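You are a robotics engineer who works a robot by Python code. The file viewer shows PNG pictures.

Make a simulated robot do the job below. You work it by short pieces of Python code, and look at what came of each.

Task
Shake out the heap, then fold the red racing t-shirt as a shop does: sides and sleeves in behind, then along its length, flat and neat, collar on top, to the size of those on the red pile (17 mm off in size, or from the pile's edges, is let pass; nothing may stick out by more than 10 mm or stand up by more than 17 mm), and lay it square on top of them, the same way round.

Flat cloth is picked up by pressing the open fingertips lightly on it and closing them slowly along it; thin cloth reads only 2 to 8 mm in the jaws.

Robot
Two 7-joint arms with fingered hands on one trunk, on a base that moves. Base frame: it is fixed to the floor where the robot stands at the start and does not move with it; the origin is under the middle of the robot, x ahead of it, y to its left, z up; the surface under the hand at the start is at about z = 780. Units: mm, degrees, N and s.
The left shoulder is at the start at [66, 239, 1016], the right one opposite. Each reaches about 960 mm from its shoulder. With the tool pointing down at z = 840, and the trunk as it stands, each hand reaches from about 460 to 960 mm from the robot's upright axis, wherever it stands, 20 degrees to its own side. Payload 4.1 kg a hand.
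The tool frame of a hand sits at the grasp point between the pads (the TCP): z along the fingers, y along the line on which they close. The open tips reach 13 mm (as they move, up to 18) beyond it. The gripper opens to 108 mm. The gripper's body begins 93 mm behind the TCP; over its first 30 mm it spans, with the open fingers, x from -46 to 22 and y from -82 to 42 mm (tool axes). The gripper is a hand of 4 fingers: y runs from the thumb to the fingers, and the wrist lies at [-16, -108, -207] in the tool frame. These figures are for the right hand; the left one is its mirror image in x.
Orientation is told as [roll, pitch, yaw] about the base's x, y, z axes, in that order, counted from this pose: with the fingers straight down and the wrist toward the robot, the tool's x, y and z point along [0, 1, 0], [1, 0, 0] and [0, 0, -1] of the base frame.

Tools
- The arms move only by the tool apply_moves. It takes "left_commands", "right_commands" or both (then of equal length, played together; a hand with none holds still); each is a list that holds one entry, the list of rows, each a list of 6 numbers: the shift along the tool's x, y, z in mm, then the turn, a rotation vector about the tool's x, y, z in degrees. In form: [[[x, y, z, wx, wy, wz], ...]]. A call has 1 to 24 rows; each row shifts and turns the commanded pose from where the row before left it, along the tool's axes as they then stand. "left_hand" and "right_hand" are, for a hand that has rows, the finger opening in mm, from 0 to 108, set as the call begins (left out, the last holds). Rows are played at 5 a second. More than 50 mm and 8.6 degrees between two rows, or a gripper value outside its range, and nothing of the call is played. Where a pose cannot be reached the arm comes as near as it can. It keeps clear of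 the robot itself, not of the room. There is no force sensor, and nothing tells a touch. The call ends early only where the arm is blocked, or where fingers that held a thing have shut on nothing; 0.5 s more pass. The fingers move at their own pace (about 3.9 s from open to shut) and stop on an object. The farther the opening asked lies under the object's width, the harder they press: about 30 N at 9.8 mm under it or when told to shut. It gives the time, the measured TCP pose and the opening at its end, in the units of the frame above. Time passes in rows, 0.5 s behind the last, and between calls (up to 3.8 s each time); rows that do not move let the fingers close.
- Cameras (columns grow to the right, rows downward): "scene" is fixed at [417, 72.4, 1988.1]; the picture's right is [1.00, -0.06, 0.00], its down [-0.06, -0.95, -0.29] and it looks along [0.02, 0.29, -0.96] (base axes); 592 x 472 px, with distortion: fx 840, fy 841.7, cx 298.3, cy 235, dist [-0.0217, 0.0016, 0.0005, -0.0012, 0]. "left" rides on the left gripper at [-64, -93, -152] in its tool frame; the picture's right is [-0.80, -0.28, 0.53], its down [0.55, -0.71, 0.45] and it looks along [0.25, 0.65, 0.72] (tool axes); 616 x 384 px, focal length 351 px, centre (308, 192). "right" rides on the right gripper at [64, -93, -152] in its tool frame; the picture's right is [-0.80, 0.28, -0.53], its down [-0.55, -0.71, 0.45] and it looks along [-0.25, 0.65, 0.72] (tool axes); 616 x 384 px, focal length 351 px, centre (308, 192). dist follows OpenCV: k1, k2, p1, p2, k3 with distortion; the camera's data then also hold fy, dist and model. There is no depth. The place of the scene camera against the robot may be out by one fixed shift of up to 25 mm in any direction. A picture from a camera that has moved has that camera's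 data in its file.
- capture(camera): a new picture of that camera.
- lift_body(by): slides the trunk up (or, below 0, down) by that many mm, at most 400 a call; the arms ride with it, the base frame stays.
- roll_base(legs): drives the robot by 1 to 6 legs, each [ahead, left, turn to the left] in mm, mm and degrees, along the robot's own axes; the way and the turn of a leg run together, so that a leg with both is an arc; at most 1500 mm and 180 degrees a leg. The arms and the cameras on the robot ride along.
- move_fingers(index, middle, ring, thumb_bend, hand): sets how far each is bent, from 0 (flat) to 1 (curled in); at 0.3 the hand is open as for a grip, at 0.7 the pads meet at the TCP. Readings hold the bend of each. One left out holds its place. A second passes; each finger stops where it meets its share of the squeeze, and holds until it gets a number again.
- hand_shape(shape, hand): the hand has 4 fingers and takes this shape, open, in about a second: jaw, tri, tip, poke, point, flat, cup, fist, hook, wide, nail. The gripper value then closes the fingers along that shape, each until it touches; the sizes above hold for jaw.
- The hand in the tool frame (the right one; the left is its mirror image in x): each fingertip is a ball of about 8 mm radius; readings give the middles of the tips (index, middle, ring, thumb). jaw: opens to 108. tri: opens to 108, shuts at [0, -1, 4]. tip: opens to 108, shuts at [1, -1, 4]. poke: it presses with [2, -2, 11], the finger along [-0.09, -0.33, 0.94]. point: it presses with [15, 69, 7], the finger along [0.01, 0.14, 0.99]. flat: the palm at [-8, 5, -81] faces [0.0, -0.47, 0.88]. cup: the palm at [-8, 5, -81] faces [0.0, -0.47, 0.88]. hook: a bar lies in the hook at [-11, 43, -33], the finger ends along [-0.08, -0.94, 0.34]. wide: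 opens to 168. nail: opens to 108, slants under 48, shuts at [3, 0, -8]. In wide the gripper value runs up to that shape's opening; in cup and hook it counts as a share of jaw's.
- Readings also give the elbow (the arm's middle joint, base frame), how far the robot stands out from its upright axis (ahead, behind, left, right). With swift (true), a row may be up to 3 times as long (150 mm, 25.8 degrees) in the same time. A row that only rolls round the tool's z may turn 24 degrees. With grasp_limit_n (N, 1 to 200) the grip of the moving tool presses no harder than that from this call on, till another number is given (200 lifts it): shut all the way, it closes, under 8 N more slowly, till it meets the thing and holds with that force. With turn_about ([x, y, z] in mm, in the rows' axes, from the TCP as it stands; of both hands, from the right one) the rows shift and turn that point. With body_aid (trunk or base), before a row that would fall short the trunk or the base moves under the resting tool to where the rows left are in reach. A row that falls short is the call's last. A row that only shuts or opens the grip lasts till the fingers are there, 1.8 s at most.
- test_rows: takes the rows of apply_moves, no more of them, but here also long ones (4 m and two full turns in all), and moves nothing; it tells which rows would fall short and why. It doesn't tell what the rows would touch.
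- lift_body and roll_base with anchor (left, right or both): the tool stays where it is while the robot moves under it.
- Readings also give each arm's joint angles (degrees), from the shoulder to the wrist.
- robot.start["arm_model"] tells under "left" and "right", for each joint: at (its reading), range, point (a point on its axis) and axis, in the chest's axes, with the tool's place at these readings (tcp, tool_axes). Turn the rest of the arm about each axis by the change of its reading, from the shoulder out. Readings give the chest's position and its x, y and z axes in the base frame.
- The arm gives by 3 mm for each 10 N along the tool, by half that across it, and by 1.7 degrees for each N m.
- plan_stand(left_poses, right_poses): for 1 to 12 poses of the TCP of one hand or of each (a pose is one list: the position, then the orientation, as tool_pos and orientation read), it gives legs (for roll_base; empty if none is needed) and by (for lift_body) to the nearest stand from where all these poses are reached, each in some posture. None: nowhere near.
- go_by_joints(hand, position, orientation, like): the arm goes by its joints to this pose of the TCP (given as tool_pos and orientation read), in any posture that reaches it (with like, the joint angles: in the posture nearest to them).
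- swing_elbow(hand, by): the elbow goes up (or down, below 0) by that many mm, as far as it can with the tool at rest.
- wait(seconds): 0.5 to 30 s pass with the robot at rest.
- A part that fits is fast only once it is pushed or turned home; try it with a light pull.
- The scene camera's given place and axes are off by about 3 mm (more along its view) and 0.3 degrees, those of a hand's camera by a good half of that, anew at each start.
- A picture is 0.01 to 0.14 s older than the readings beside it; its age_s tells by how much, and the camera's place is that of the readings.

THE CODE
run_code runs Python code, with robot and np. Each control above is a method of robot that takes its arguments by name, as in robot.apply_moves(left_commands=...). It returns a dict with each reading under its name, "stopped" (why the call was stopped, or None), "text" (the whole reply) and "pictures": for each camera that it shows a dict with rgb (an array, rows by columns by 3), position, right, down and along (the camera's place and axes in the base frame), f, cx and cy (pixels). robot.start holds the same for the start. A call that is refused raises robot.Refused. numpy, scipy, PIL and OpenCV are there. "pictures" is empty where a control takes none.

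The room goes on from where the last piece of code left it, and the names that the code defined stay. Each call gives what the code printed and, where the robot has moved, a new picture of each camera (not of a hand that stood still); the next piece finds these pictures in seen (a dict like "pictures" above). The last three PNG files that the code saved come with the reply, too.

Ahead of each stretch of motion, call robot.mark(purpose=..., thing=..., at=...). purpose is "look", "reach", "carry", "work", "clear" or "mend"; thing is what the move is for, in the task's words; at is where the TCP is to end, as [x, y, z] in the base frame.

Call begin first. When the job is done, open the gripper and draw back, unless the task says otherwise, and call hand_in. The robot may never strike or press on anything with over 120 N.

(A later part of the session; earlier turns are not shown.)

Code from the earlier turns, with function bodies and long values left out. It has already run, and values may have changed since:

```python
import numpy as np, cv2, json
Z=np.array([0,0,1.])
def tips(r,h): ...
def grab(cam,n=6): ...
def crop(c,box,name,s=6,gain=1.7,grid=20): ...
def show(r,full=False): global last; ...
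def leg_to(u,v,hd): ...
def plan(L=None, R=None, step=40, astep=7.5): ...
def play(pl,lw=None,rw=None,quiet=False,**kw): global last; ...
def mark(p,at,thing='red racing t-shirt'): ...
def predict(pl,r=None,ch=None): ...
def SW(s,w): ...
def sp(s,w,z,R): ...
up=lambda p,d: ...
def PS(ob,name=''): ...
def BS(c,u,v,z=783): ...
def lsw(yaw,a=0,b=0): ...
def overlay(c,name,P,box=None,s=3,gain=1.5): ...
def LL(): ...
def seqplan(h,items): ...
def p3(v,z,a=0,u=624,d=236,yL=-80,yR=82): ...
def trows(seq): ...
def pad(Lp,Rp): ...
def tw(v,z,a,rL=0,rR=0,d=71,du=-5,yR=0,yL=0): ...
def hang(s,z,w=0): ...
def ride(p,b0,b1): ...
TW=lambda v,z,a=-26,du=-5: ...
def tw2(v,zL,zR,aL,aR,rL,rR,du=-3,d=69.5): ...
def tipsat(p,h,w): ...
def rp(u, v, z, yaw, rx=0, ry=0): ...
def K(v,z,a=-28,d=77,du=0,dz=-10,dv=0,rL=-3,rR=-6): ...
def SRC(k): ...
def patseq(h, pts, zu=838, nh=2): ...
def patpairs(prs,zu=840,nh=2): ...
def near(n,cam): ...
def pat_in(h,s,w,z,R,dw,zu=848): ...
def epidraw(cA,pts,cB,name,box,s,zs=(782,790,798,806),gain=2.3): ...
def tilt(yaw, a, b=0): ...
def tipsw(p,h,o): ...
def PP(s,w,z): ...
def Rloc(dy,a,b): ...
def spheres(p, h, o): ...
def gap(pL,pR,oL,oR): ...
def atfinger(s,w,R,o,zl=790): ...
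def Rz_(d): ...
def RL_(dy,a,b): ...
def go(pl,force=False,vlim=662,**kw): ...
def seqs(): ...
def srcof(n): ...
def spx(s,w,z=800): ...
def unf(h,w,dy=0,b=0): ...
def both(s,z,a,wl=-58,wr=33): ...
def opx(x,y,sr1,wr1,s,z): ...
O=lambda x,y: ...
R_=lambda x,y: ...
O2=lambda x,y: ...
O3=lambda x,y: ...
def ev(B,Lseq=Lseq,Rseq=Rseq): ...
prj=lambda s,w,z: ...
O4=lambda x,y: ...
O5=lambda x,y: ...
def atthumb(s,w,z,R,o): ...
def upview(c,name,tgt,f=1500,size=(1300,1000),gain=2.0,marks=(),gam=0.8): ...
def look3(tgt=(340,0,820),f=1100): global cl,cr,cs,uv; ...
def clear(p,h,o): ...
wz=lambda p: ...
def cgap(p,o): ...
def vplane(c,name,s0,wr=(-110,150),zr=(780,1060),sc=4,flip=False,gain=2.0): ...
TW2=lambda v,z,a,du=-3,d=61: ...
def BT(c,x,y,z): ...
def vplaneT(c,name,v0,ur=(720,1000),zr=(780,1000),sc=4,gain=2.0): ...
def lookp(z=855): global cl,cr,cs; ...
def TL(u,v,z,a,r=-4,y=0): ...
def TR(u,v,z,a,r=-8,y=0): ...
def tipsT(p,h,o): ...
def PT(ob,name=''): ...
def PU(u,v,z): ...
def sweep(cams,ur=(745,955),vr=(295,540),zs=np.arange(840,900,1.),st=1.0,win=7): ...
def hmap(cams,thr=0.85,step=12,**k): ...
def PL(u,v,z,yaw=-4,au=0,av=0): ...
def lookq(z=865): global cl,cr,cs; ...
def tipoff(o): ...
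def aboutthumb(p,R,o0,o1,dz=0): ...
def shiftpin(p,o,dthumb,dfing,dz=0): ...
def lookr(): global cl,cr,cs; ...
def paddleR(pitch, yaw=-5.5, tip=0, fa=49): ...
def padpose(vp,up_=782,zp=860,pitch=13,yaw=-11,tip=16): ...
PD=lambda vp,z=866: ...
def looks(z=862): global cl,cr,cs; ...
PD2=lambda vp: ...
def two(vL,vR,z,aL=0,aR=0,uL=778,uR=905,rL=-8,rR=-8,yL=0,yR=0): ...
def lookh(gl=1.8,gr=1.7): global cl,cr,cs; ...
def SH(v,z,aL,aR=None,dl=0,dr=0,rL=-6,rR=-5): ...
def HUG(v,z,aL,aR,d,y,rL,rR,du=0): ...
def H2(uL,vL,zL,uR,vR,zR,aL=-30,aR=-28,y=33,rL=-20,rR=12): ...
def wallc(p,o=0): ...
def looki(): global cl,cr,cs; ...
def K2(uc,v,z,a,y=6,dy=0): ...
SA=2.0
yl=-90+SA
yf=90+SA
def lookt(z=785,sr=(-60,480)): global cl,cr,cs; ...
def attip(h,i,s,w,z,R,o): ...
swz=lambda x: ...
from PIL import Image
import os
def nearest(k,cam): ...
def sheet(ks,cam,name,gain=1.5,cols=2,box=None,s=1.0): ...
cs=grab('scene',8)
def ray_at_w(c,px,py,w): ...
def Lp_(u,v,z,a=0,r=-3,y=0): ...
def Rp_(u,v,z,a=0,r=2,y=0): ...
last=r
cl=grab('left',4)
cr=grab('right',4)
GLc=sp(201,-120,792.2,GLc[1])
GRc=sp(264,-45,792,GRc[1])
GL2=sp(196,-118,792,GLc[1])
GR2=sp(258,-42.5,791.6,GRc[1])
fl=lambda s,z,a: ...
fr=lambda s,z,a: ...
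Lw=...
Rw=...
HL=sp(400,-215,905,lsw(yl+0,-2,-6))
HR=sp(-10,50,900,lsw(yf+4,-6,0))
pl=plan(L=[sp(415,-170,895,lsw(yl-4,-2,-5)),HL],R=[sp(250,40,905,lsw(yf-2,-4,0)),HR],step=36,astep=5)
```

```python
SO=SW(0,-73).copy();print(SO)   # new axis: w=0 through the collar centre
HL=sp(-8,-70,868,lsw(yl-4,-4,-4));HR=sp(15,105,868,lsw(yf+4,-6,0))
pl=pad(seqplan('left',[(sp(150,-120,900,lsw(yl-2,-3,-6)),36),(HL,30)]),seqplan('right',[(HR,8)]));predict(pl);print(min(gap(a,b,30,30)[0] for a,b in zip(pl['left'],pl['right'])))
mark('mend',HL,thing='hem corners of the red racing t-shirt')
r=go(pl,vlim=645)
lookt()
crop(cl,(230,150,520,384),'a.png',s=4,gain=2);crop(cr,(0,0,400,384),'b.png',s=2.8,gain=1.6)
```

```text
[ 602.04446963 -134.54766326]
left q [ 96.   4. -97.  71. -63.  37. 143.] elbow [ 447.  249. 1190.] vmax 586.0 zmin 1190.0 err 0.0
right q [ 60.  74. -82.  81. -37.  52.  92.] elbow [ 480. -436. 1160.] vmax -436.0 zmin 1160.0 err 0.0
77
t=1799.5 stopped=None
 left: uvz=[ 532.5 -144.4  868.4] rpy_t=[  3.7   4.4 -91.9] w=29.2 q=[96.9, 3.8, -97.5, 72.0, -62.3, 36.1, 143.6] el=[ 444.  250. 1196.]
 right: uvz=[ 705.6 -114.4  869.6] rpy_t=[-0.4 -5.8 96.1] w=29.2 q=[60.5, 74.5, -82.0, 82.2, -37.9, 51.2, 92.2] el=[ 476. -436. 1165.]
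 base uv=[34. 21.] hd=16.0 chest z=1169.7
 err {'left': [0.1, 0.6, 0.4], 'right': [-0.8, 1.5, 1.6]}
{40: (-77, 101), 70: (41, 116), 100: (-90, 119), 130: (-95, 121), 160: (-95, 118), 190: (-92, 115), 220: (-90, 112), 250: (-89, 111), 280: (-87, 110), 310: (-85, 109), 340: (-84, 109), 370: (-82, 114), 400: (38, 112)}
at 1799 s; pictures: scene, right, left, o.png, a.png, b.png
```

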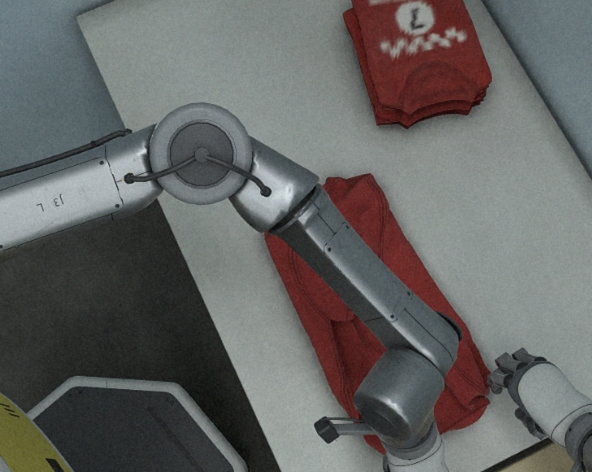

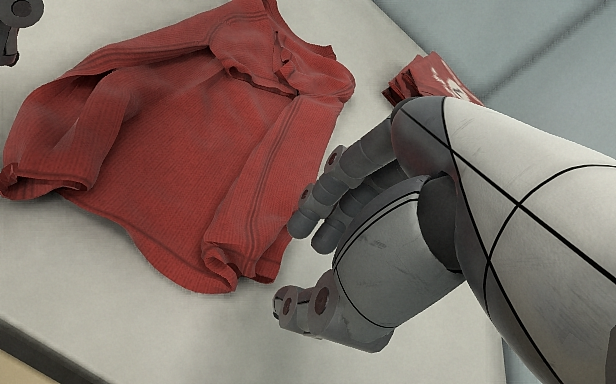

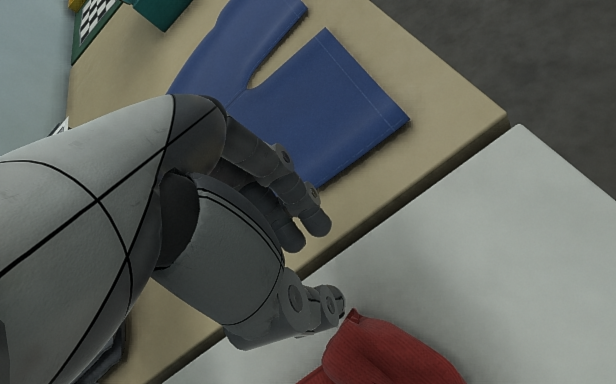

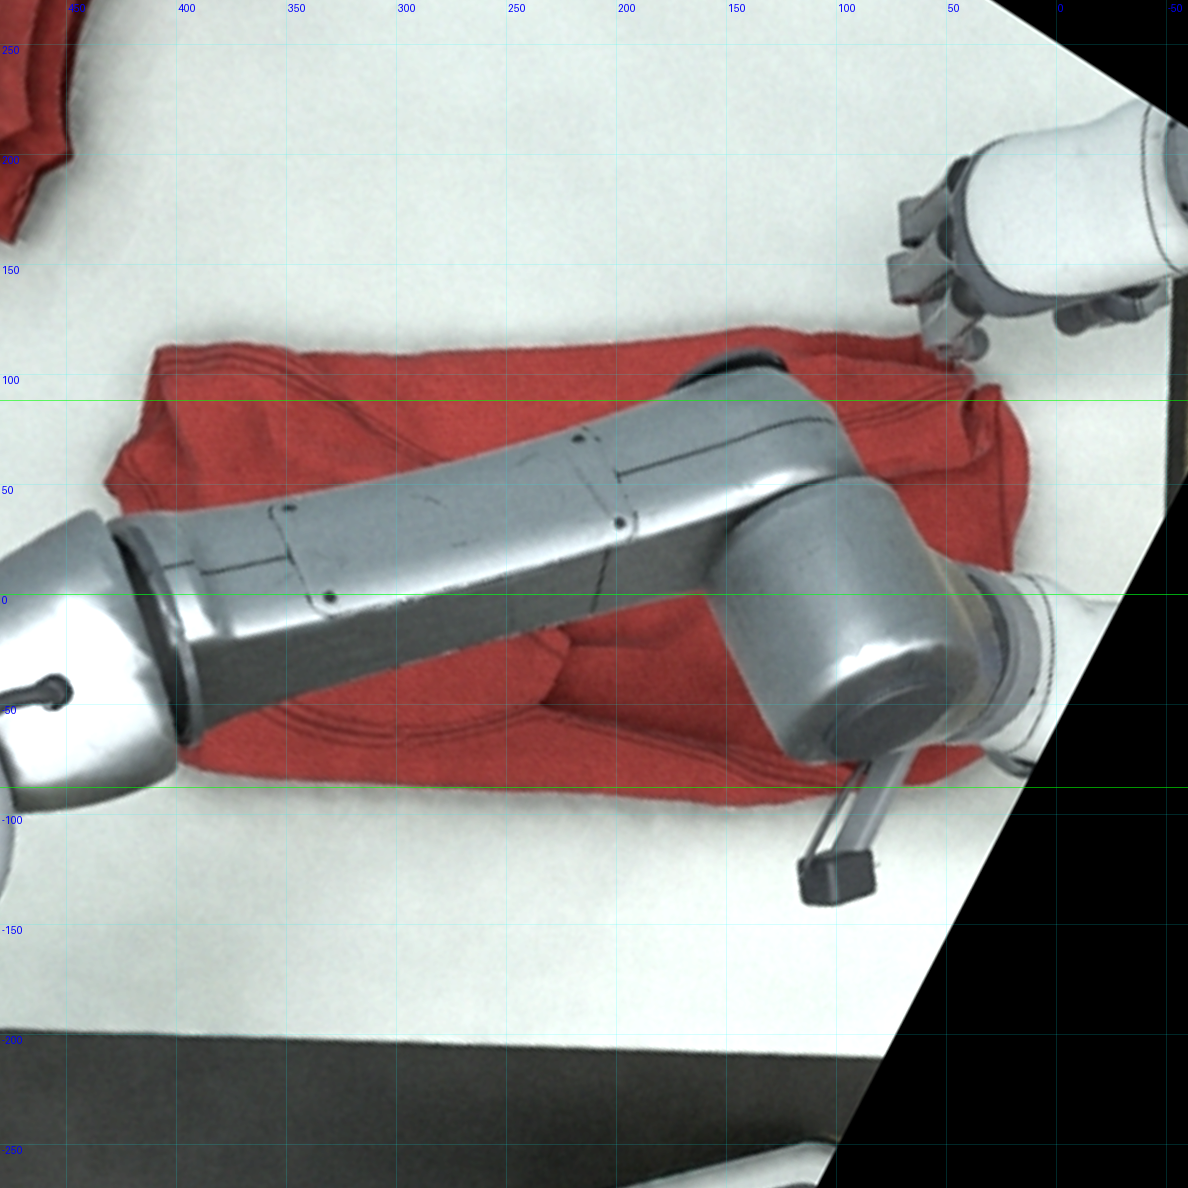

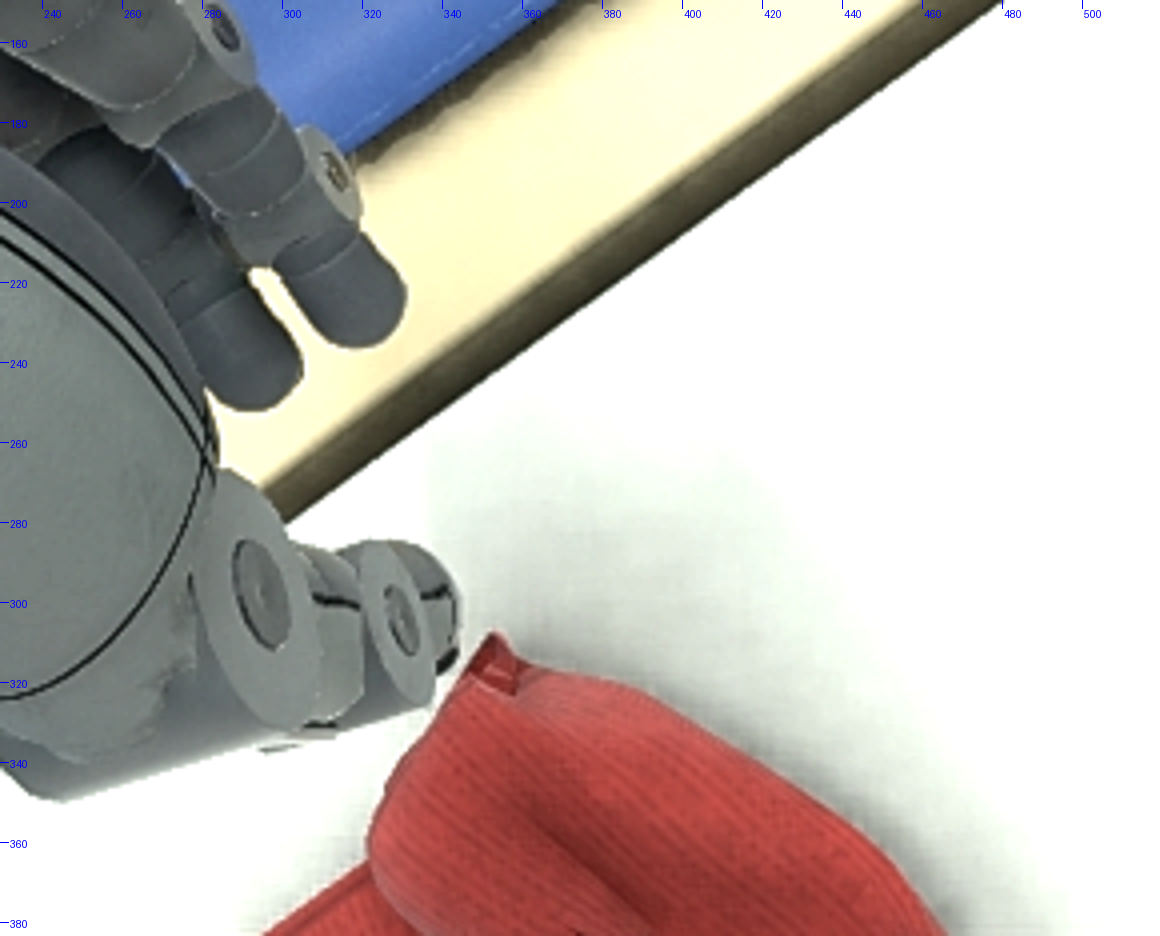

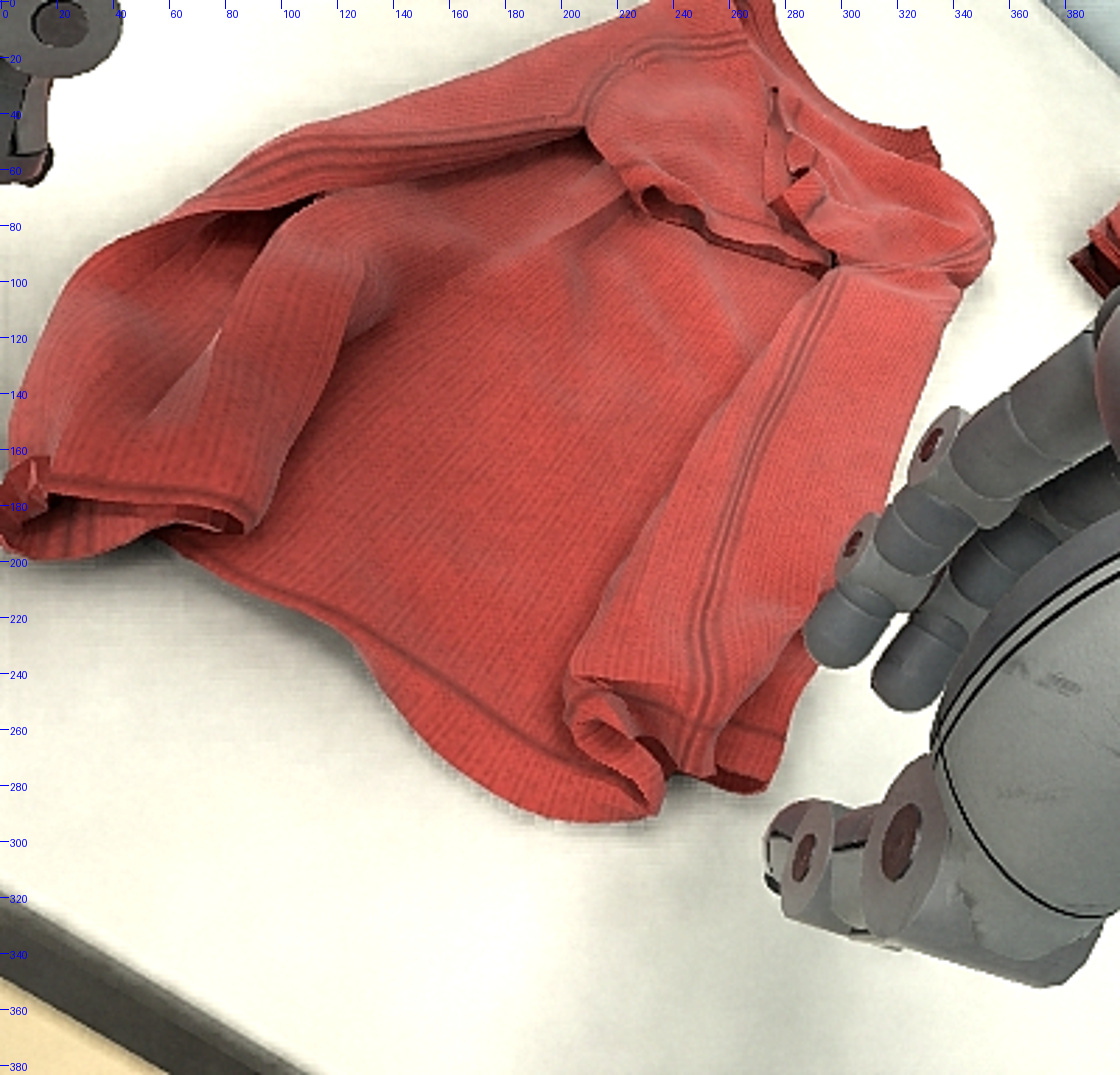

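```python
cr=grab('right',8);cl=grab('left',4)
crop(cr,(0,140,110,220),'a.png',s=10,gain=2.0,grid=10);crop(cr,(190,210,300,300),'b.png',s=9,gain=1.7,grid=10)
PS([(cr,0,176),(cl,353,307)],'near kink')
PS([(cr,88,189),(cl,323,352)],'near ridge end')
PS([(cr,250,276),(cs,484,398)],'far seam end')
PS([(cr,272,280),(cs,495,380)],'far crease corner')
PS([(cr,234,290),(cs,490,403)],'back fold')
for z in (783,790,800): print(z,BS(cr,25,198,z),BS(cr,55,188,z))
```

```text
near kink [ -0.2 -50.6] [ 551.5 -136.5  800.7] [[-4.6, -0.0], [-0.6, 2.8]]
near ridge end [ 16.4 -16.8] [ 584.7 -118.7  806.1] [[-9.7, 0.7], [-2.5, 7.4]]
far seam end [34.9 92.9] [693.7 -96.4 801.5] [[-7.0, -3.7], [3.5, -1.8]]
far crease corner [ 49.3 117. ] [717.3 -81.2 791.8] [[-0.5, -0.3], [0.3, -0.1]]
back fold [25.1 94.3] [ 695.4 -106.2  792.6] [[-1.1, -0.6], [0.6, -0.3]]
783 [  6. -39.] [ 21. -33.]
790 [  3. -36.] [ 18. -31.]
800 [ -1. -33.] [ 13. -27.]
at 1799 s; pictures: a.png, b.png
```

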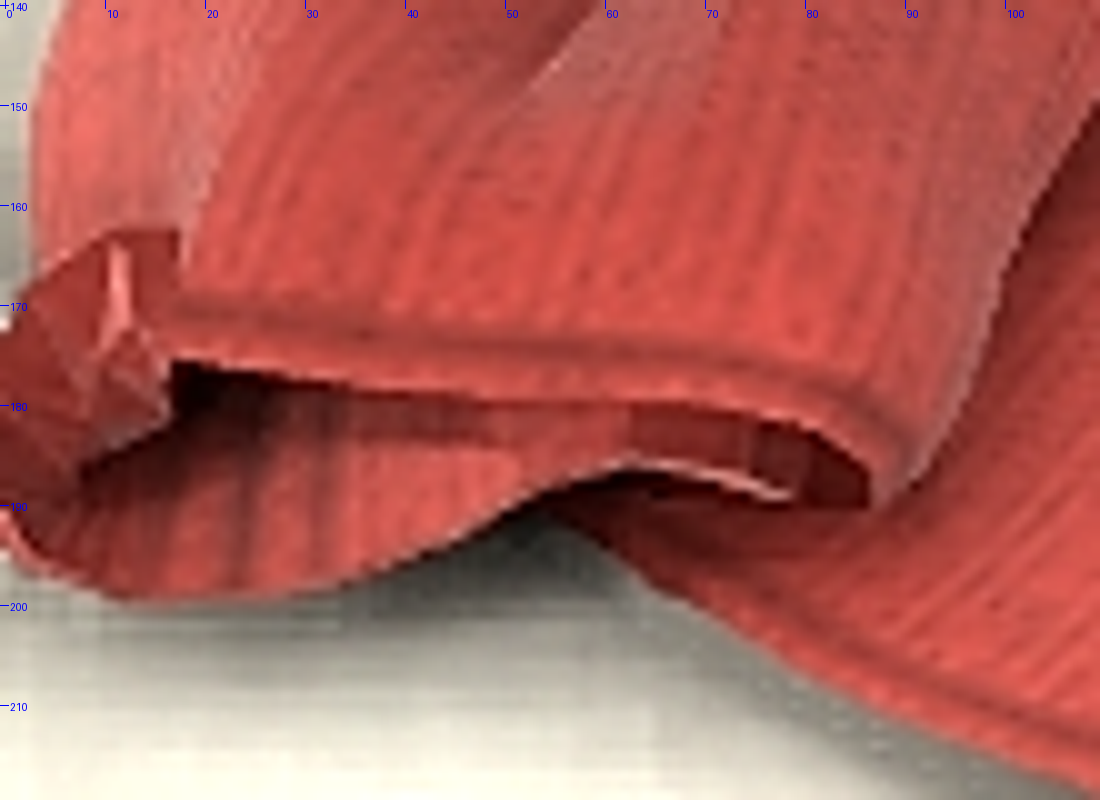

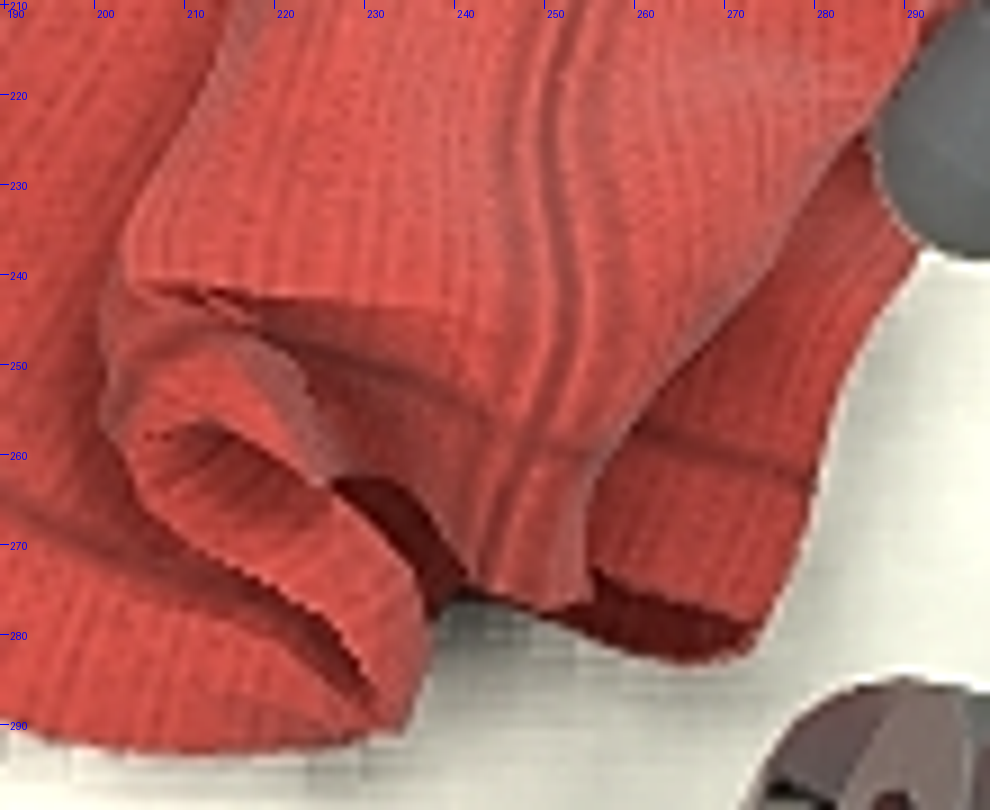

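```python
GL=sp(1,-46,793.5,lsw(yl-4,-3,-2));GR=sp(42,105,799.5,lsw(yf+4,-7,0))
print(tipsw(GL,'left',24),tipsw(GR,'right',28),gap(GL,GR,24,28))
mark('mend',GL,thing='hem corners of the red racing t-shirt')
r=go(plan(L=[up(GL,40),up(GL,14),GL],R=[up(GR,40),up(GR,14),GR],step=[22,13,5],astep=5),lw=24,rw=28,quiet=True)
GL2=sp(9,-46,793,GL[1]);GR2=sp(49,105,799.5,GR[1])
pl=plan(L=[GL2],R=[GR2],step=2);pl={h:pl[h]+[pl[h][-1]]*3 for h in pl}
r=play(pl,lw=0,rw=0,quiet=True)
Lw=[sp(8,-50,810,GL[1]),sp(8,-75,850,lsw(yl-4,-6,-2)),sp(12,-100,872,lsw(yl-4,-8,-2))]
Rw=[sp(46,107,815,GR[1]),sp(36,118,848,lsw(yf+4,-9,0)),sp(30,128,866,lsw(yf+4,-10,0))]
r=go(plan(L=Lw,R=Rw,step=[8,13,12]))
lookt()
crop(cl,(230,150,520,384),'a.png',s=4,gain=2);crop(cr,(0,0,400,384),'b.png',s=2.8,gain=1.6)
```

```text
[[-18.0, -56.0, 788.1], [-19.0, -37.0, 788.7], [-21.0, -19.0, 793.3], [22.0, -44.0, 791.9]] [[63.0, 95.0, 798.1], [65.0, 113.0, 798.3], [66.0, 131.0, 802.4], [20.0, 108.0, 794.1]] (49, 28, 33)
t=1807.0 stopped=None
 left: uvz=[ 502.3 -126.5  872.4] rpy_t=[  1.4   8.2 -91.9] w=0.0 q=[100.6, 5.4, -99.8, 77.9, -62.2, 36.6, 149.4] el=[ 443.  252. 1222.]
 right: uvz=[728.7 -99.3 867.5] rpy_t=[-0.7 -9.8 96.1] w=0.0 q=[58.8, 70.7, -79.4, 76.3, -34.3, 53.3, 88.3] el=[ 487. -421. 1145.]
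 base uv=[34. 21.] hd=16.0 chest z=1169.7
 err {'left': [0.6, -0.4, 0.4], 'right': [-0.3, 0.8, 1.5]}
{40: (-19, 96), 70: (6, 117), 100: (55, 119), 130: (89, 120), 160: (-95, 117), 190: (-92, 114), 220: (-90, 112), 250: (-89, 111), 280: (-87, 110), 310: (-85, 109), 340: (-84, 109), 370: (-82, 114), 400: (33, 112)}
at 1807 s; pictures: scene, right, left, o.png, a.png, b.png
```

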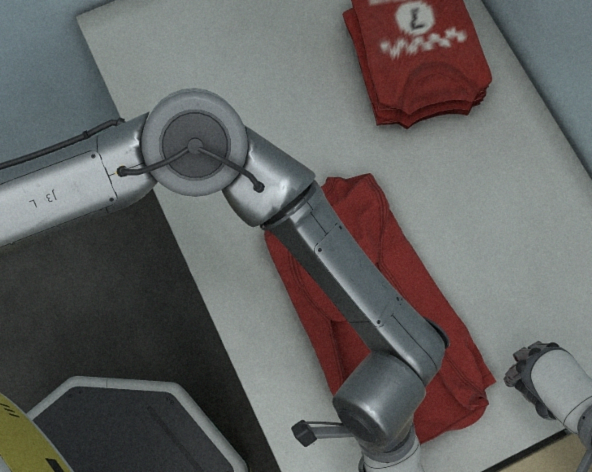

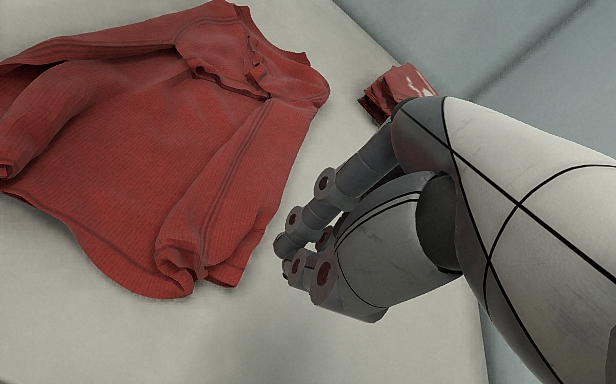

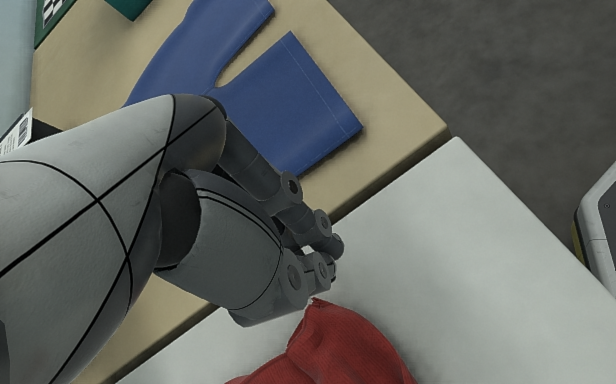

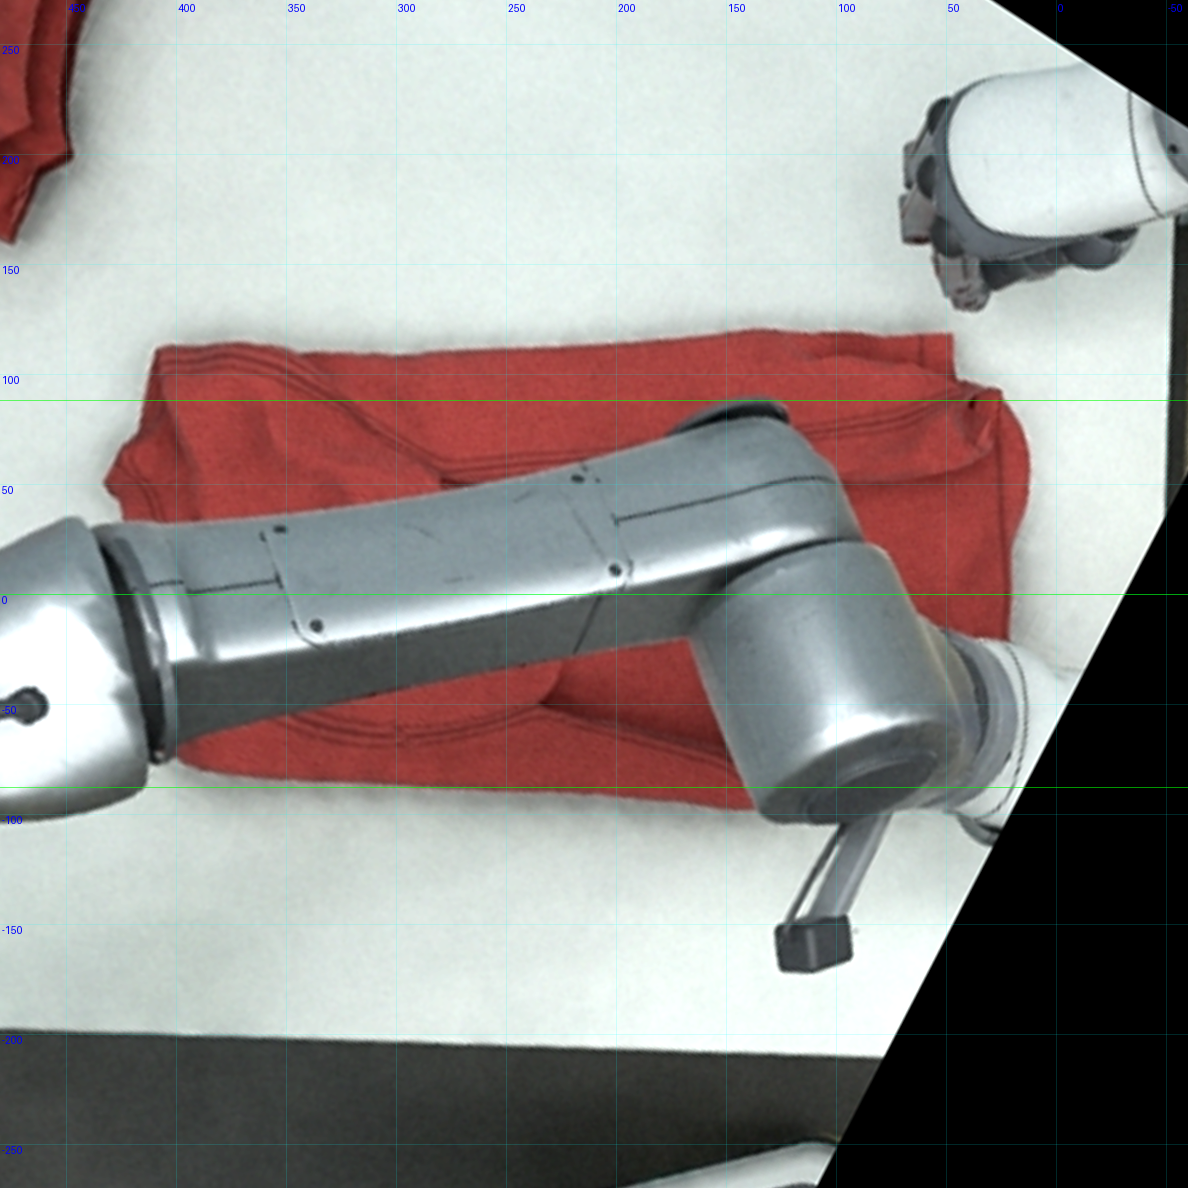

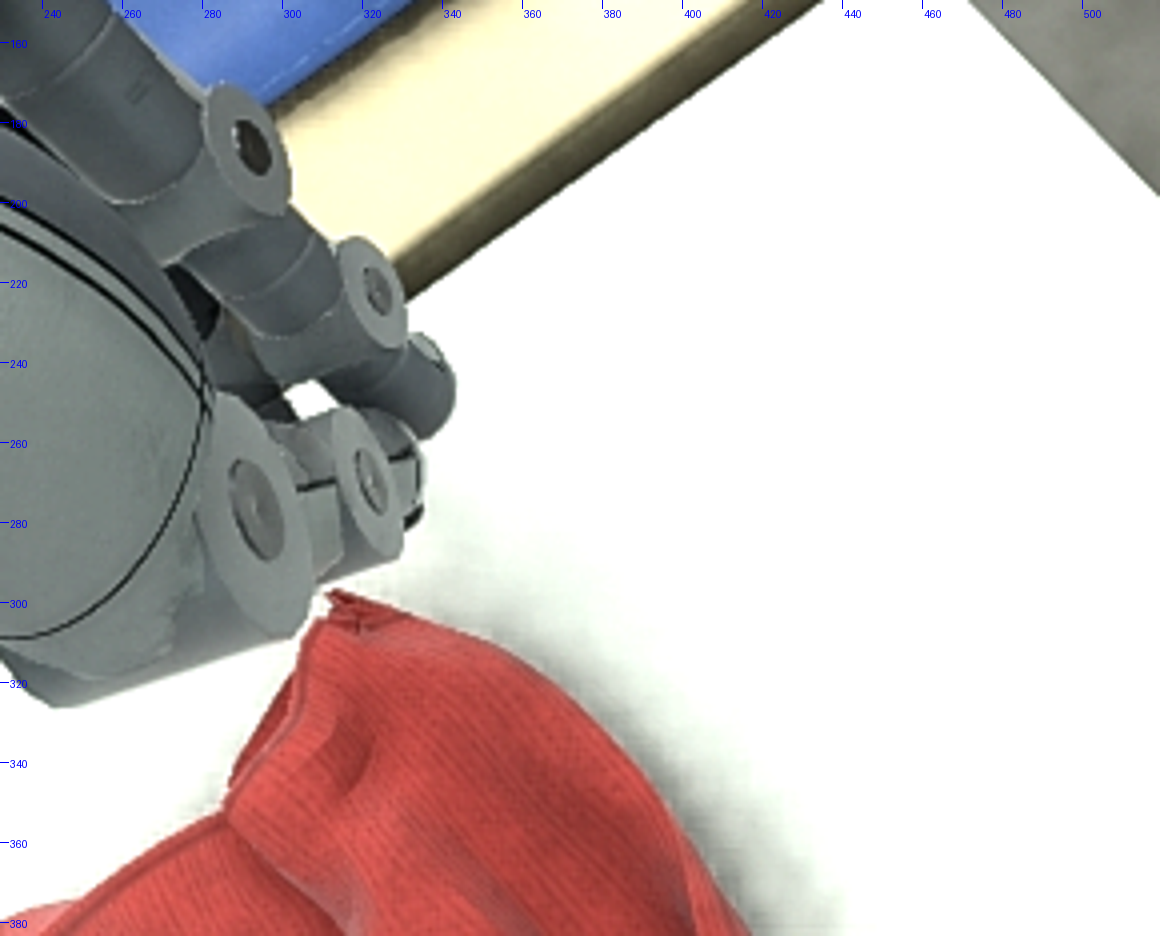

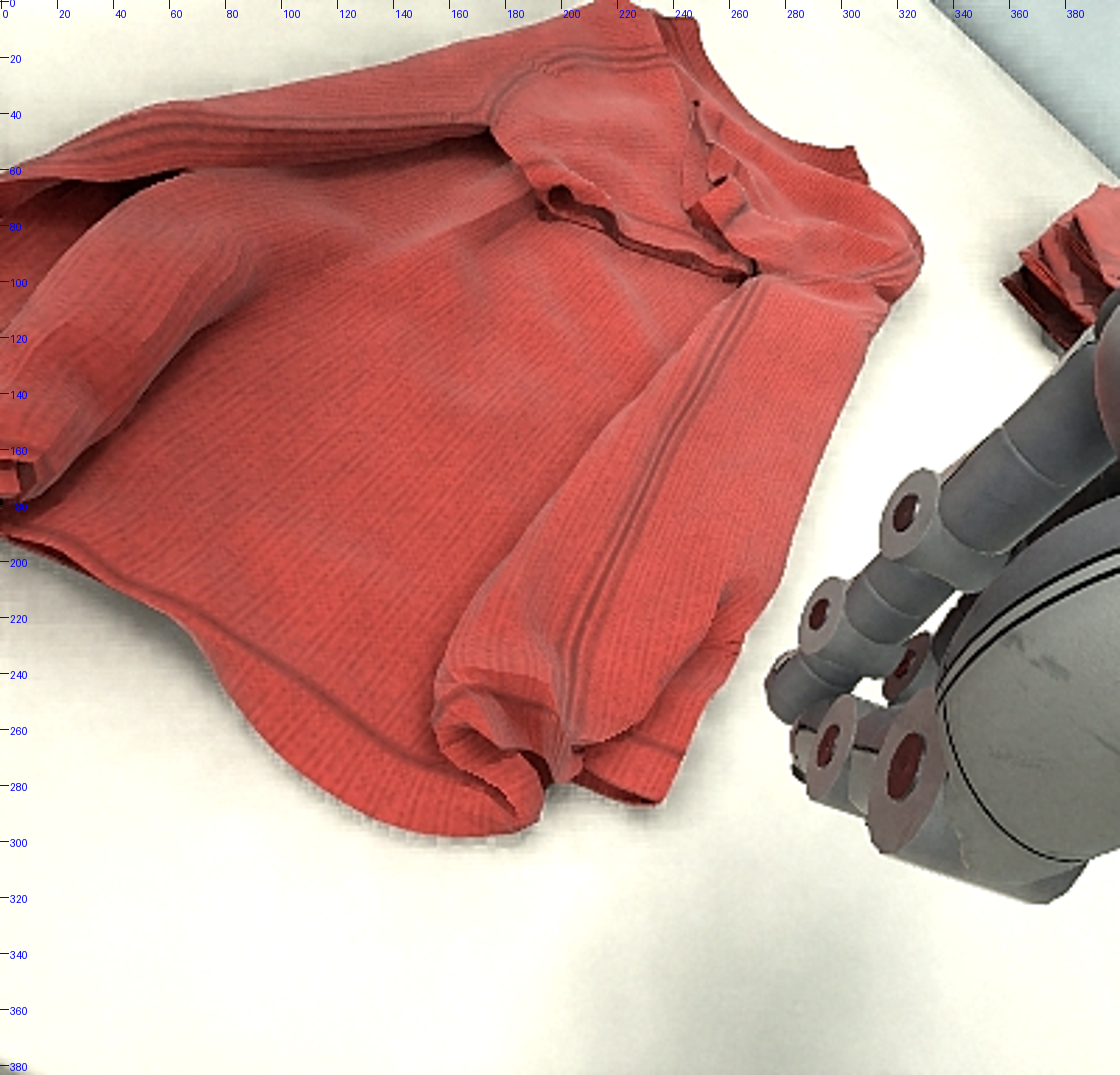

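```python
for z in (785,795,805): print(z,'near',[BS(cl,*p,z).tolist() for p in [(312,298),(286,348),(360,315),(395,355)]],'far',[BS(cr,*p,z).tolist() for p in [(202,279),(236,286),(190,294),(204,250),(158,255)]])
GL=sp(17,-60,792.4,lsw(yl-8,-2,-2));GR=sp(49,94,793.5,lsw(yf+4,-8,0))
for h,G,c,n,b in (('left',GL,cl,'a.png',(230,220,450,384)),('right',GR,cr,'b.png',(130,200,290,330))):
    t=tipsw(G,h,36);print(t);overlay(c,n,np.array([PP(*x) for x in t]),box=b,s=5,gain=1.8)
```

```text
785 near [[-7.0, -51.0], [14.0, -13.0], [24.0, -79.0], [58.0, -87.0]] far [[43.0, 97.0], [53.0, 120.0], [29.0, 95.0], [63.0, 87.0], [40.0, 64.0]]
795 near [[-3.0, -55.0], [17.0, -19.0], [27.0, -82.0], [59.0, -90.0]] far [[36.0, 96.0], [46.0, 118.0], [23.0, 94.0], [56.0, 86.0], [34.0, 65.0]]
805 near [[1.0, -59.0], [20.0, -25.0], [29.0, -86.0], [60.0, -93.0]] far [[30.0, 94.0], [39.0, 115.0], [18.0, 93.0], [48.0, 86.0], [28.0, 65.0]]
[[-7.0, -72.0, 787.1], [-10.0, -54.0, 787.7], [-13.0, -36.0, 792.2], [43.0, -55.0, 790.8]]
[[74.0, 83.0, 793.0], [76.0, 102.0, 793.2], [77.0, 120.0, 797.4], [23.0, 97.0, 787.2]]
at 1807 s; pictures: a.png, b.png
```

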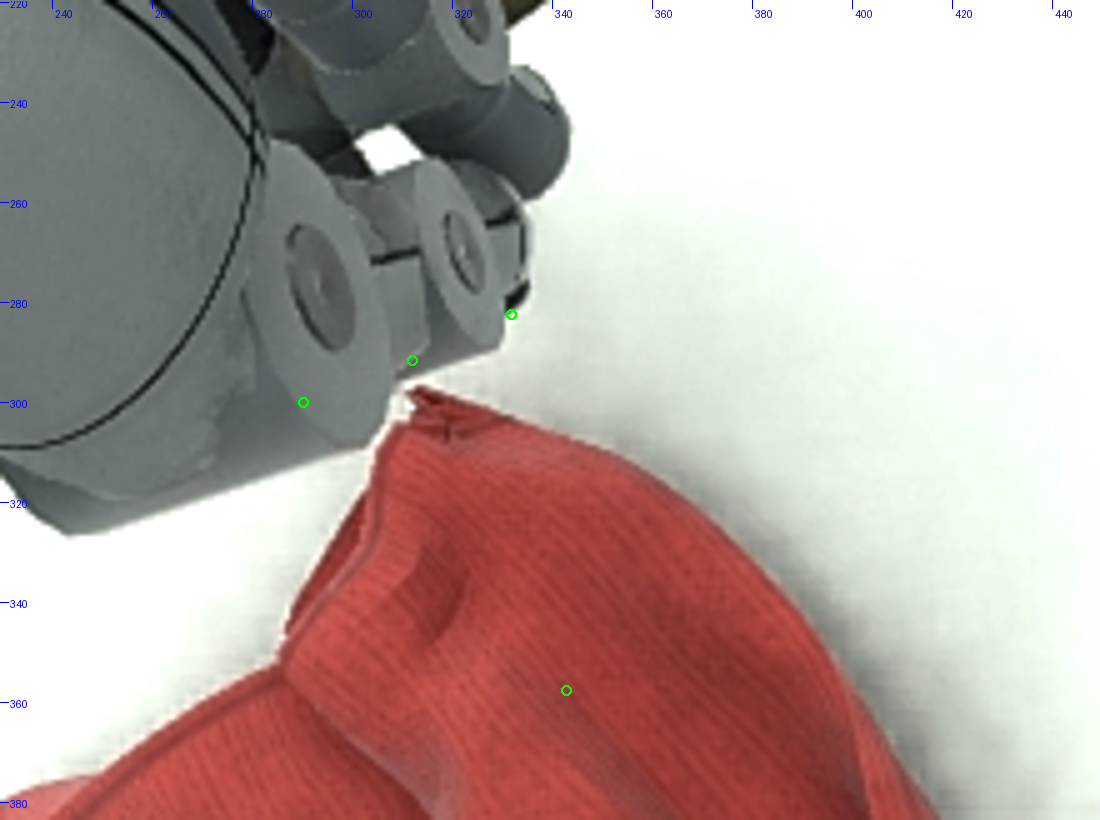

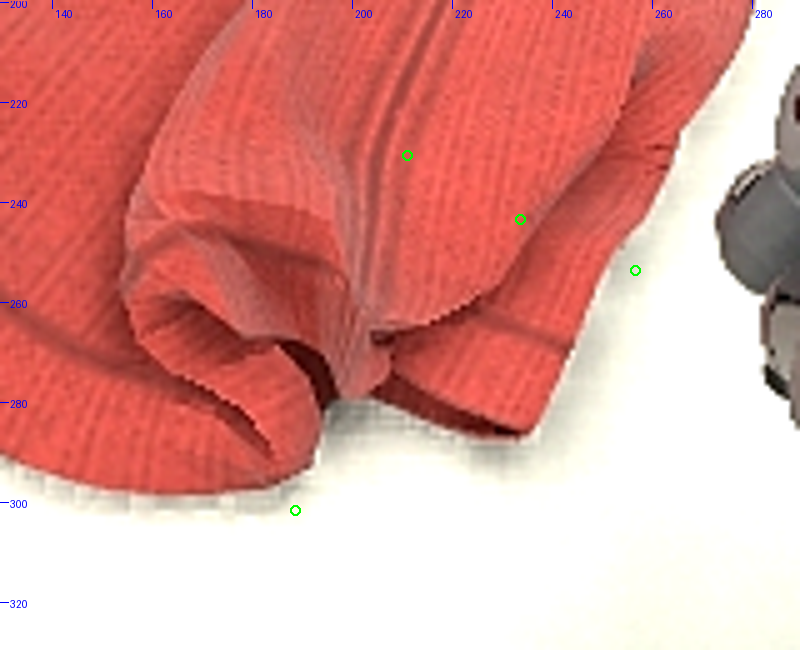

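```python
GLs=sp(352,-3,803.5,lsw(SA+14,0,-2));GRn=sp(22,-68,792.4,lsw(SA+36,-1,-2))
Lp=seqplan('left',[(sp(150,-70,905,lsw(-55,-3,-4)),30),(sp(335,-20,880,lsw(SA+8,0,-3)),30),(up(GLs,45),18)])
Rp=seqplan('right',[(sp(20,125,880,lsw(yf-8,-6,0)),8),(sp(10,20,880,lsw(SA+55,-2,-2)),22),(up(GRn,50),20)])
pl=pad(Lp,Rp);predict(pl);print(min(gap(a,b,30,30)[0] for a,b in zip(pl['left'],pl['right'])),len(pl['left']))
print(tipsw(GLs,'left',30),tipsw(GRn,'right',34))
mark('mend',GLs,thing='far sleeve and near hem corner of the red racing t-shirt')
r=go(pl,lw=30,rw=34,vlim=645)
cl=grab('left',4);cr=grab('right',4)
overlay(cl,'a.png',tips(last,'left')-Z*45,box=(200,100,520,384),s=3.6,gain=2)
overlay(cr,'b.png',tips(last,'right')-Z*50,box=(110,100,420,384),s=3.6,gain=1.8)
```

```text
left q [ 118.   23. -147.  121.   25.  -44.  161.] elbow [ 405.  337. 1358.] vmax 337.0 zmin 1243.0 err 0.0
right q [  93.   81. -147.  140.  -17.  -42.  115.] elbow [ 461. -445. 1274.] vmax -426.0 zmin 1149.0 err 8.3
92 18
[[349.0, 21.0, 800.3], [367.0, 17.0, 800.2], [385.0, 13.0, 804.0], [348.0, -26.0, 800.0]] [[44.0, -53.0, 789.3], [29.0, -42.0, 789.4], [14.0, -31.0, 793.5], [6.0, -88.0, 788.8]]
t=1812.5 stopped=None
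 left: uvz=[587.4 218.1 848.7] rpy_t=[-0.5 -2.  16. ] w=31.7 q=[109.7, 31.4, -135.5, 122.1, 30.4, -53.9, 145.2] el=[ 397.  405. 1320.]
 right: uvz=[ 533.2 -113.4  843.4] rpy_t=[-0.2 -2.3 37.8] w=35.3 q=[81.7, 86.0, -132.8, 141.9, -10.2, -42.6, 104.5] el=[ 437. -468. 1248.]
 base uv=[34. 21.] hd=16.0 chest z=1169.6
 err {'left': [0.6, 0.9, 0.2], 'right': [-0.2, 1.6, 1.0]}
at 1812 s; pictures: scene, right, left, a.png, b.png
```

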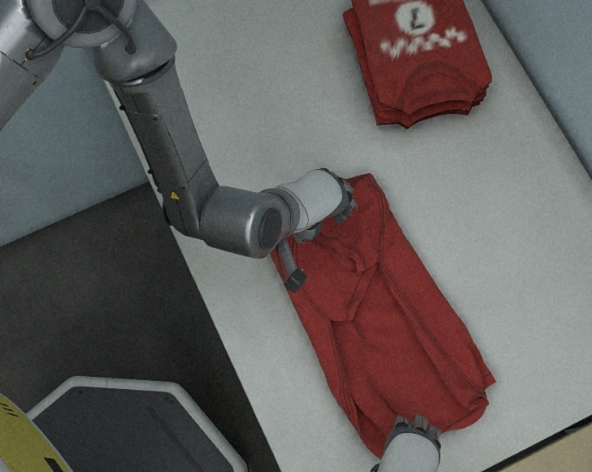

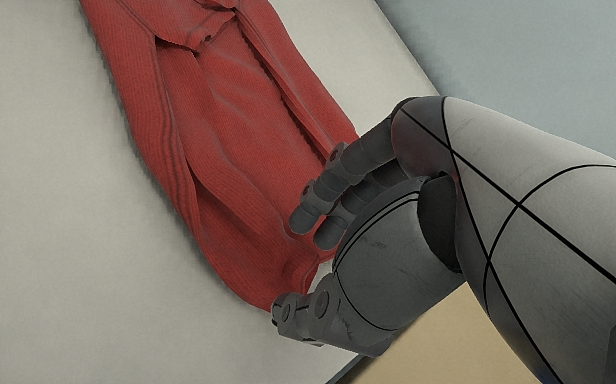

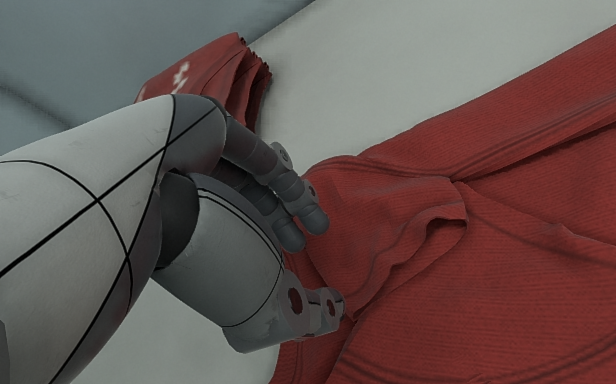

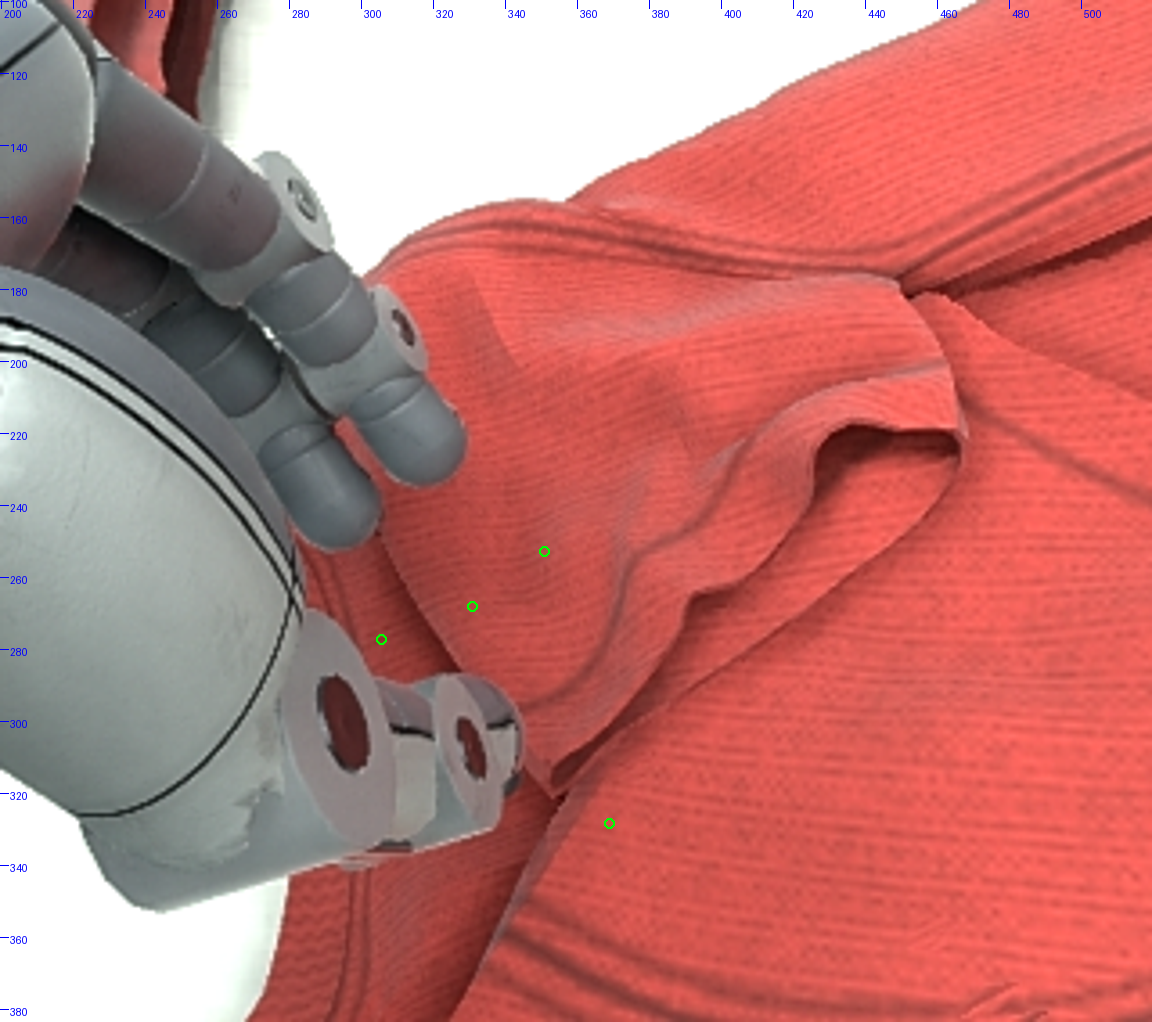

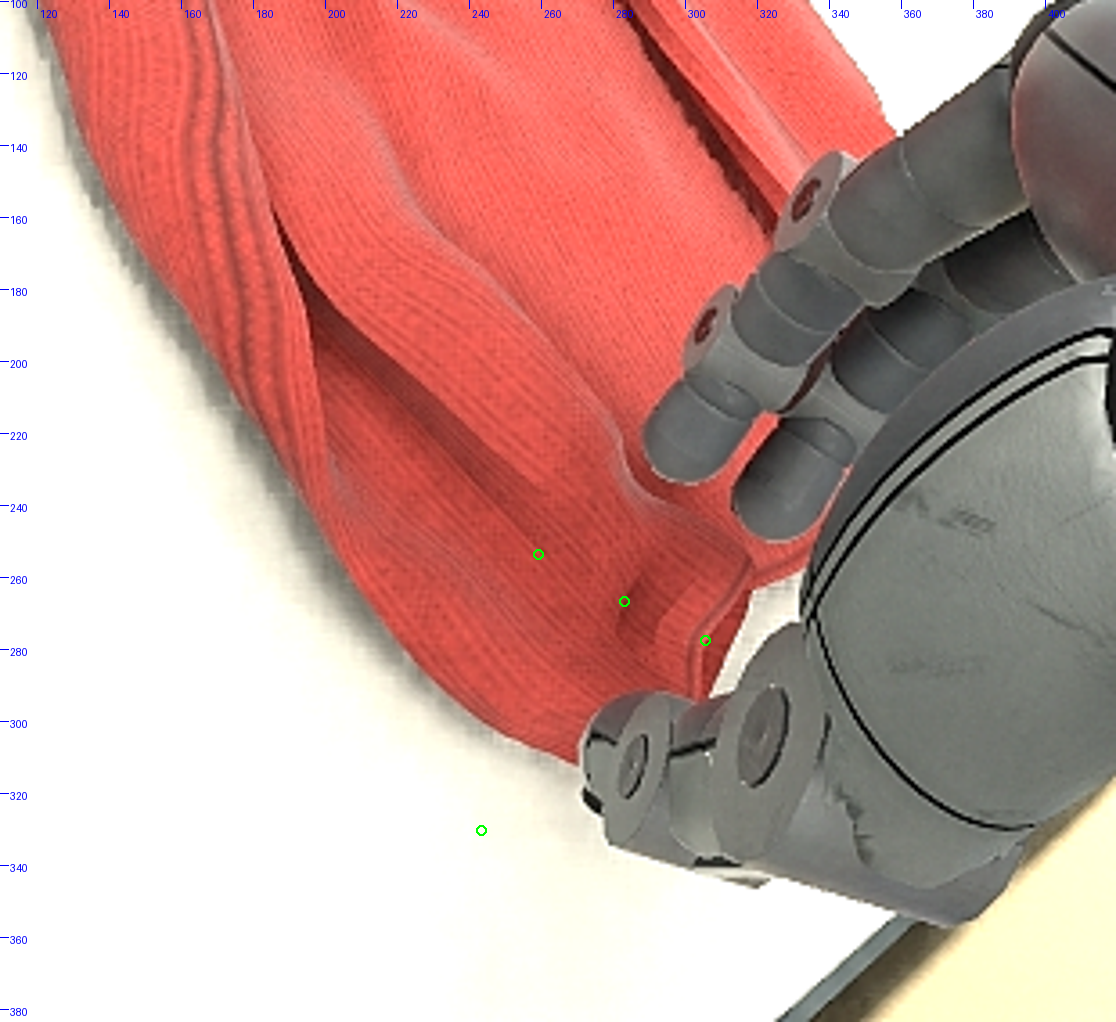

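```python
sc0=np.array(Image.open(f"pics/{max(int(f.split('_')[0]) for f in os.listdir('pics') if f.endswith('_scene.png')):03d}_scene.png").convert('RGB'))
cs=grab('scene',8)
PS([(cl,467,220),(cs,360,272)],'cuff lower corner');PS([(cl,450,181),(cs,379,263)],'armpit')
for z in (790,795,800,805): print(z,BS(cl,353,321,z),BS(cl,392,265,z),BS(cl,345,352,z))
r=robot.roll_base(legs=[leg_to(-65,15,16)],anchor='both');show(r)
```

```text
cuff lower corner [276.5  21.2] [613.6 142.5 796.6] [[1.5, 0.2], [0.0, -0.6]]
armpit [277.   53.7] [646.  144.2 792.1] [[2.3, 0.0], [-0.1, -1.0]]
790 [361. -17.] [329.  11.] [369. -34.]
795 [359. -19.] [328.   9.] [367. -35.]
800 [357. -20.] [326.   7.] [365. -36.]
805 [355. -22.] [325.   4.] [362. -37.]
t=1815.3 stopped=None
 left: uvz=[588.4 218.6 847.8] rpy_t=[-0.5 -1.9 16. ] w=31.7 q=[108.9, 26.6, -135.3, 103.8, 39.9, -41.4, 135.2] el=[ 313.  373. 1308.]
 right: uvz=[ 534.4 -112.6  842.2] rpy_t=[-0.2 -2.3 37.8] w=35.3 q=[86.0, 81.5, -128.6, 127.4, 1.2, -30.2, 101.2] el=[ 363. -447. 1257.]
 base uv=[-61.  14.] hd=16.3 chest z=1170.0
at 1815 s; pictures: scene
```

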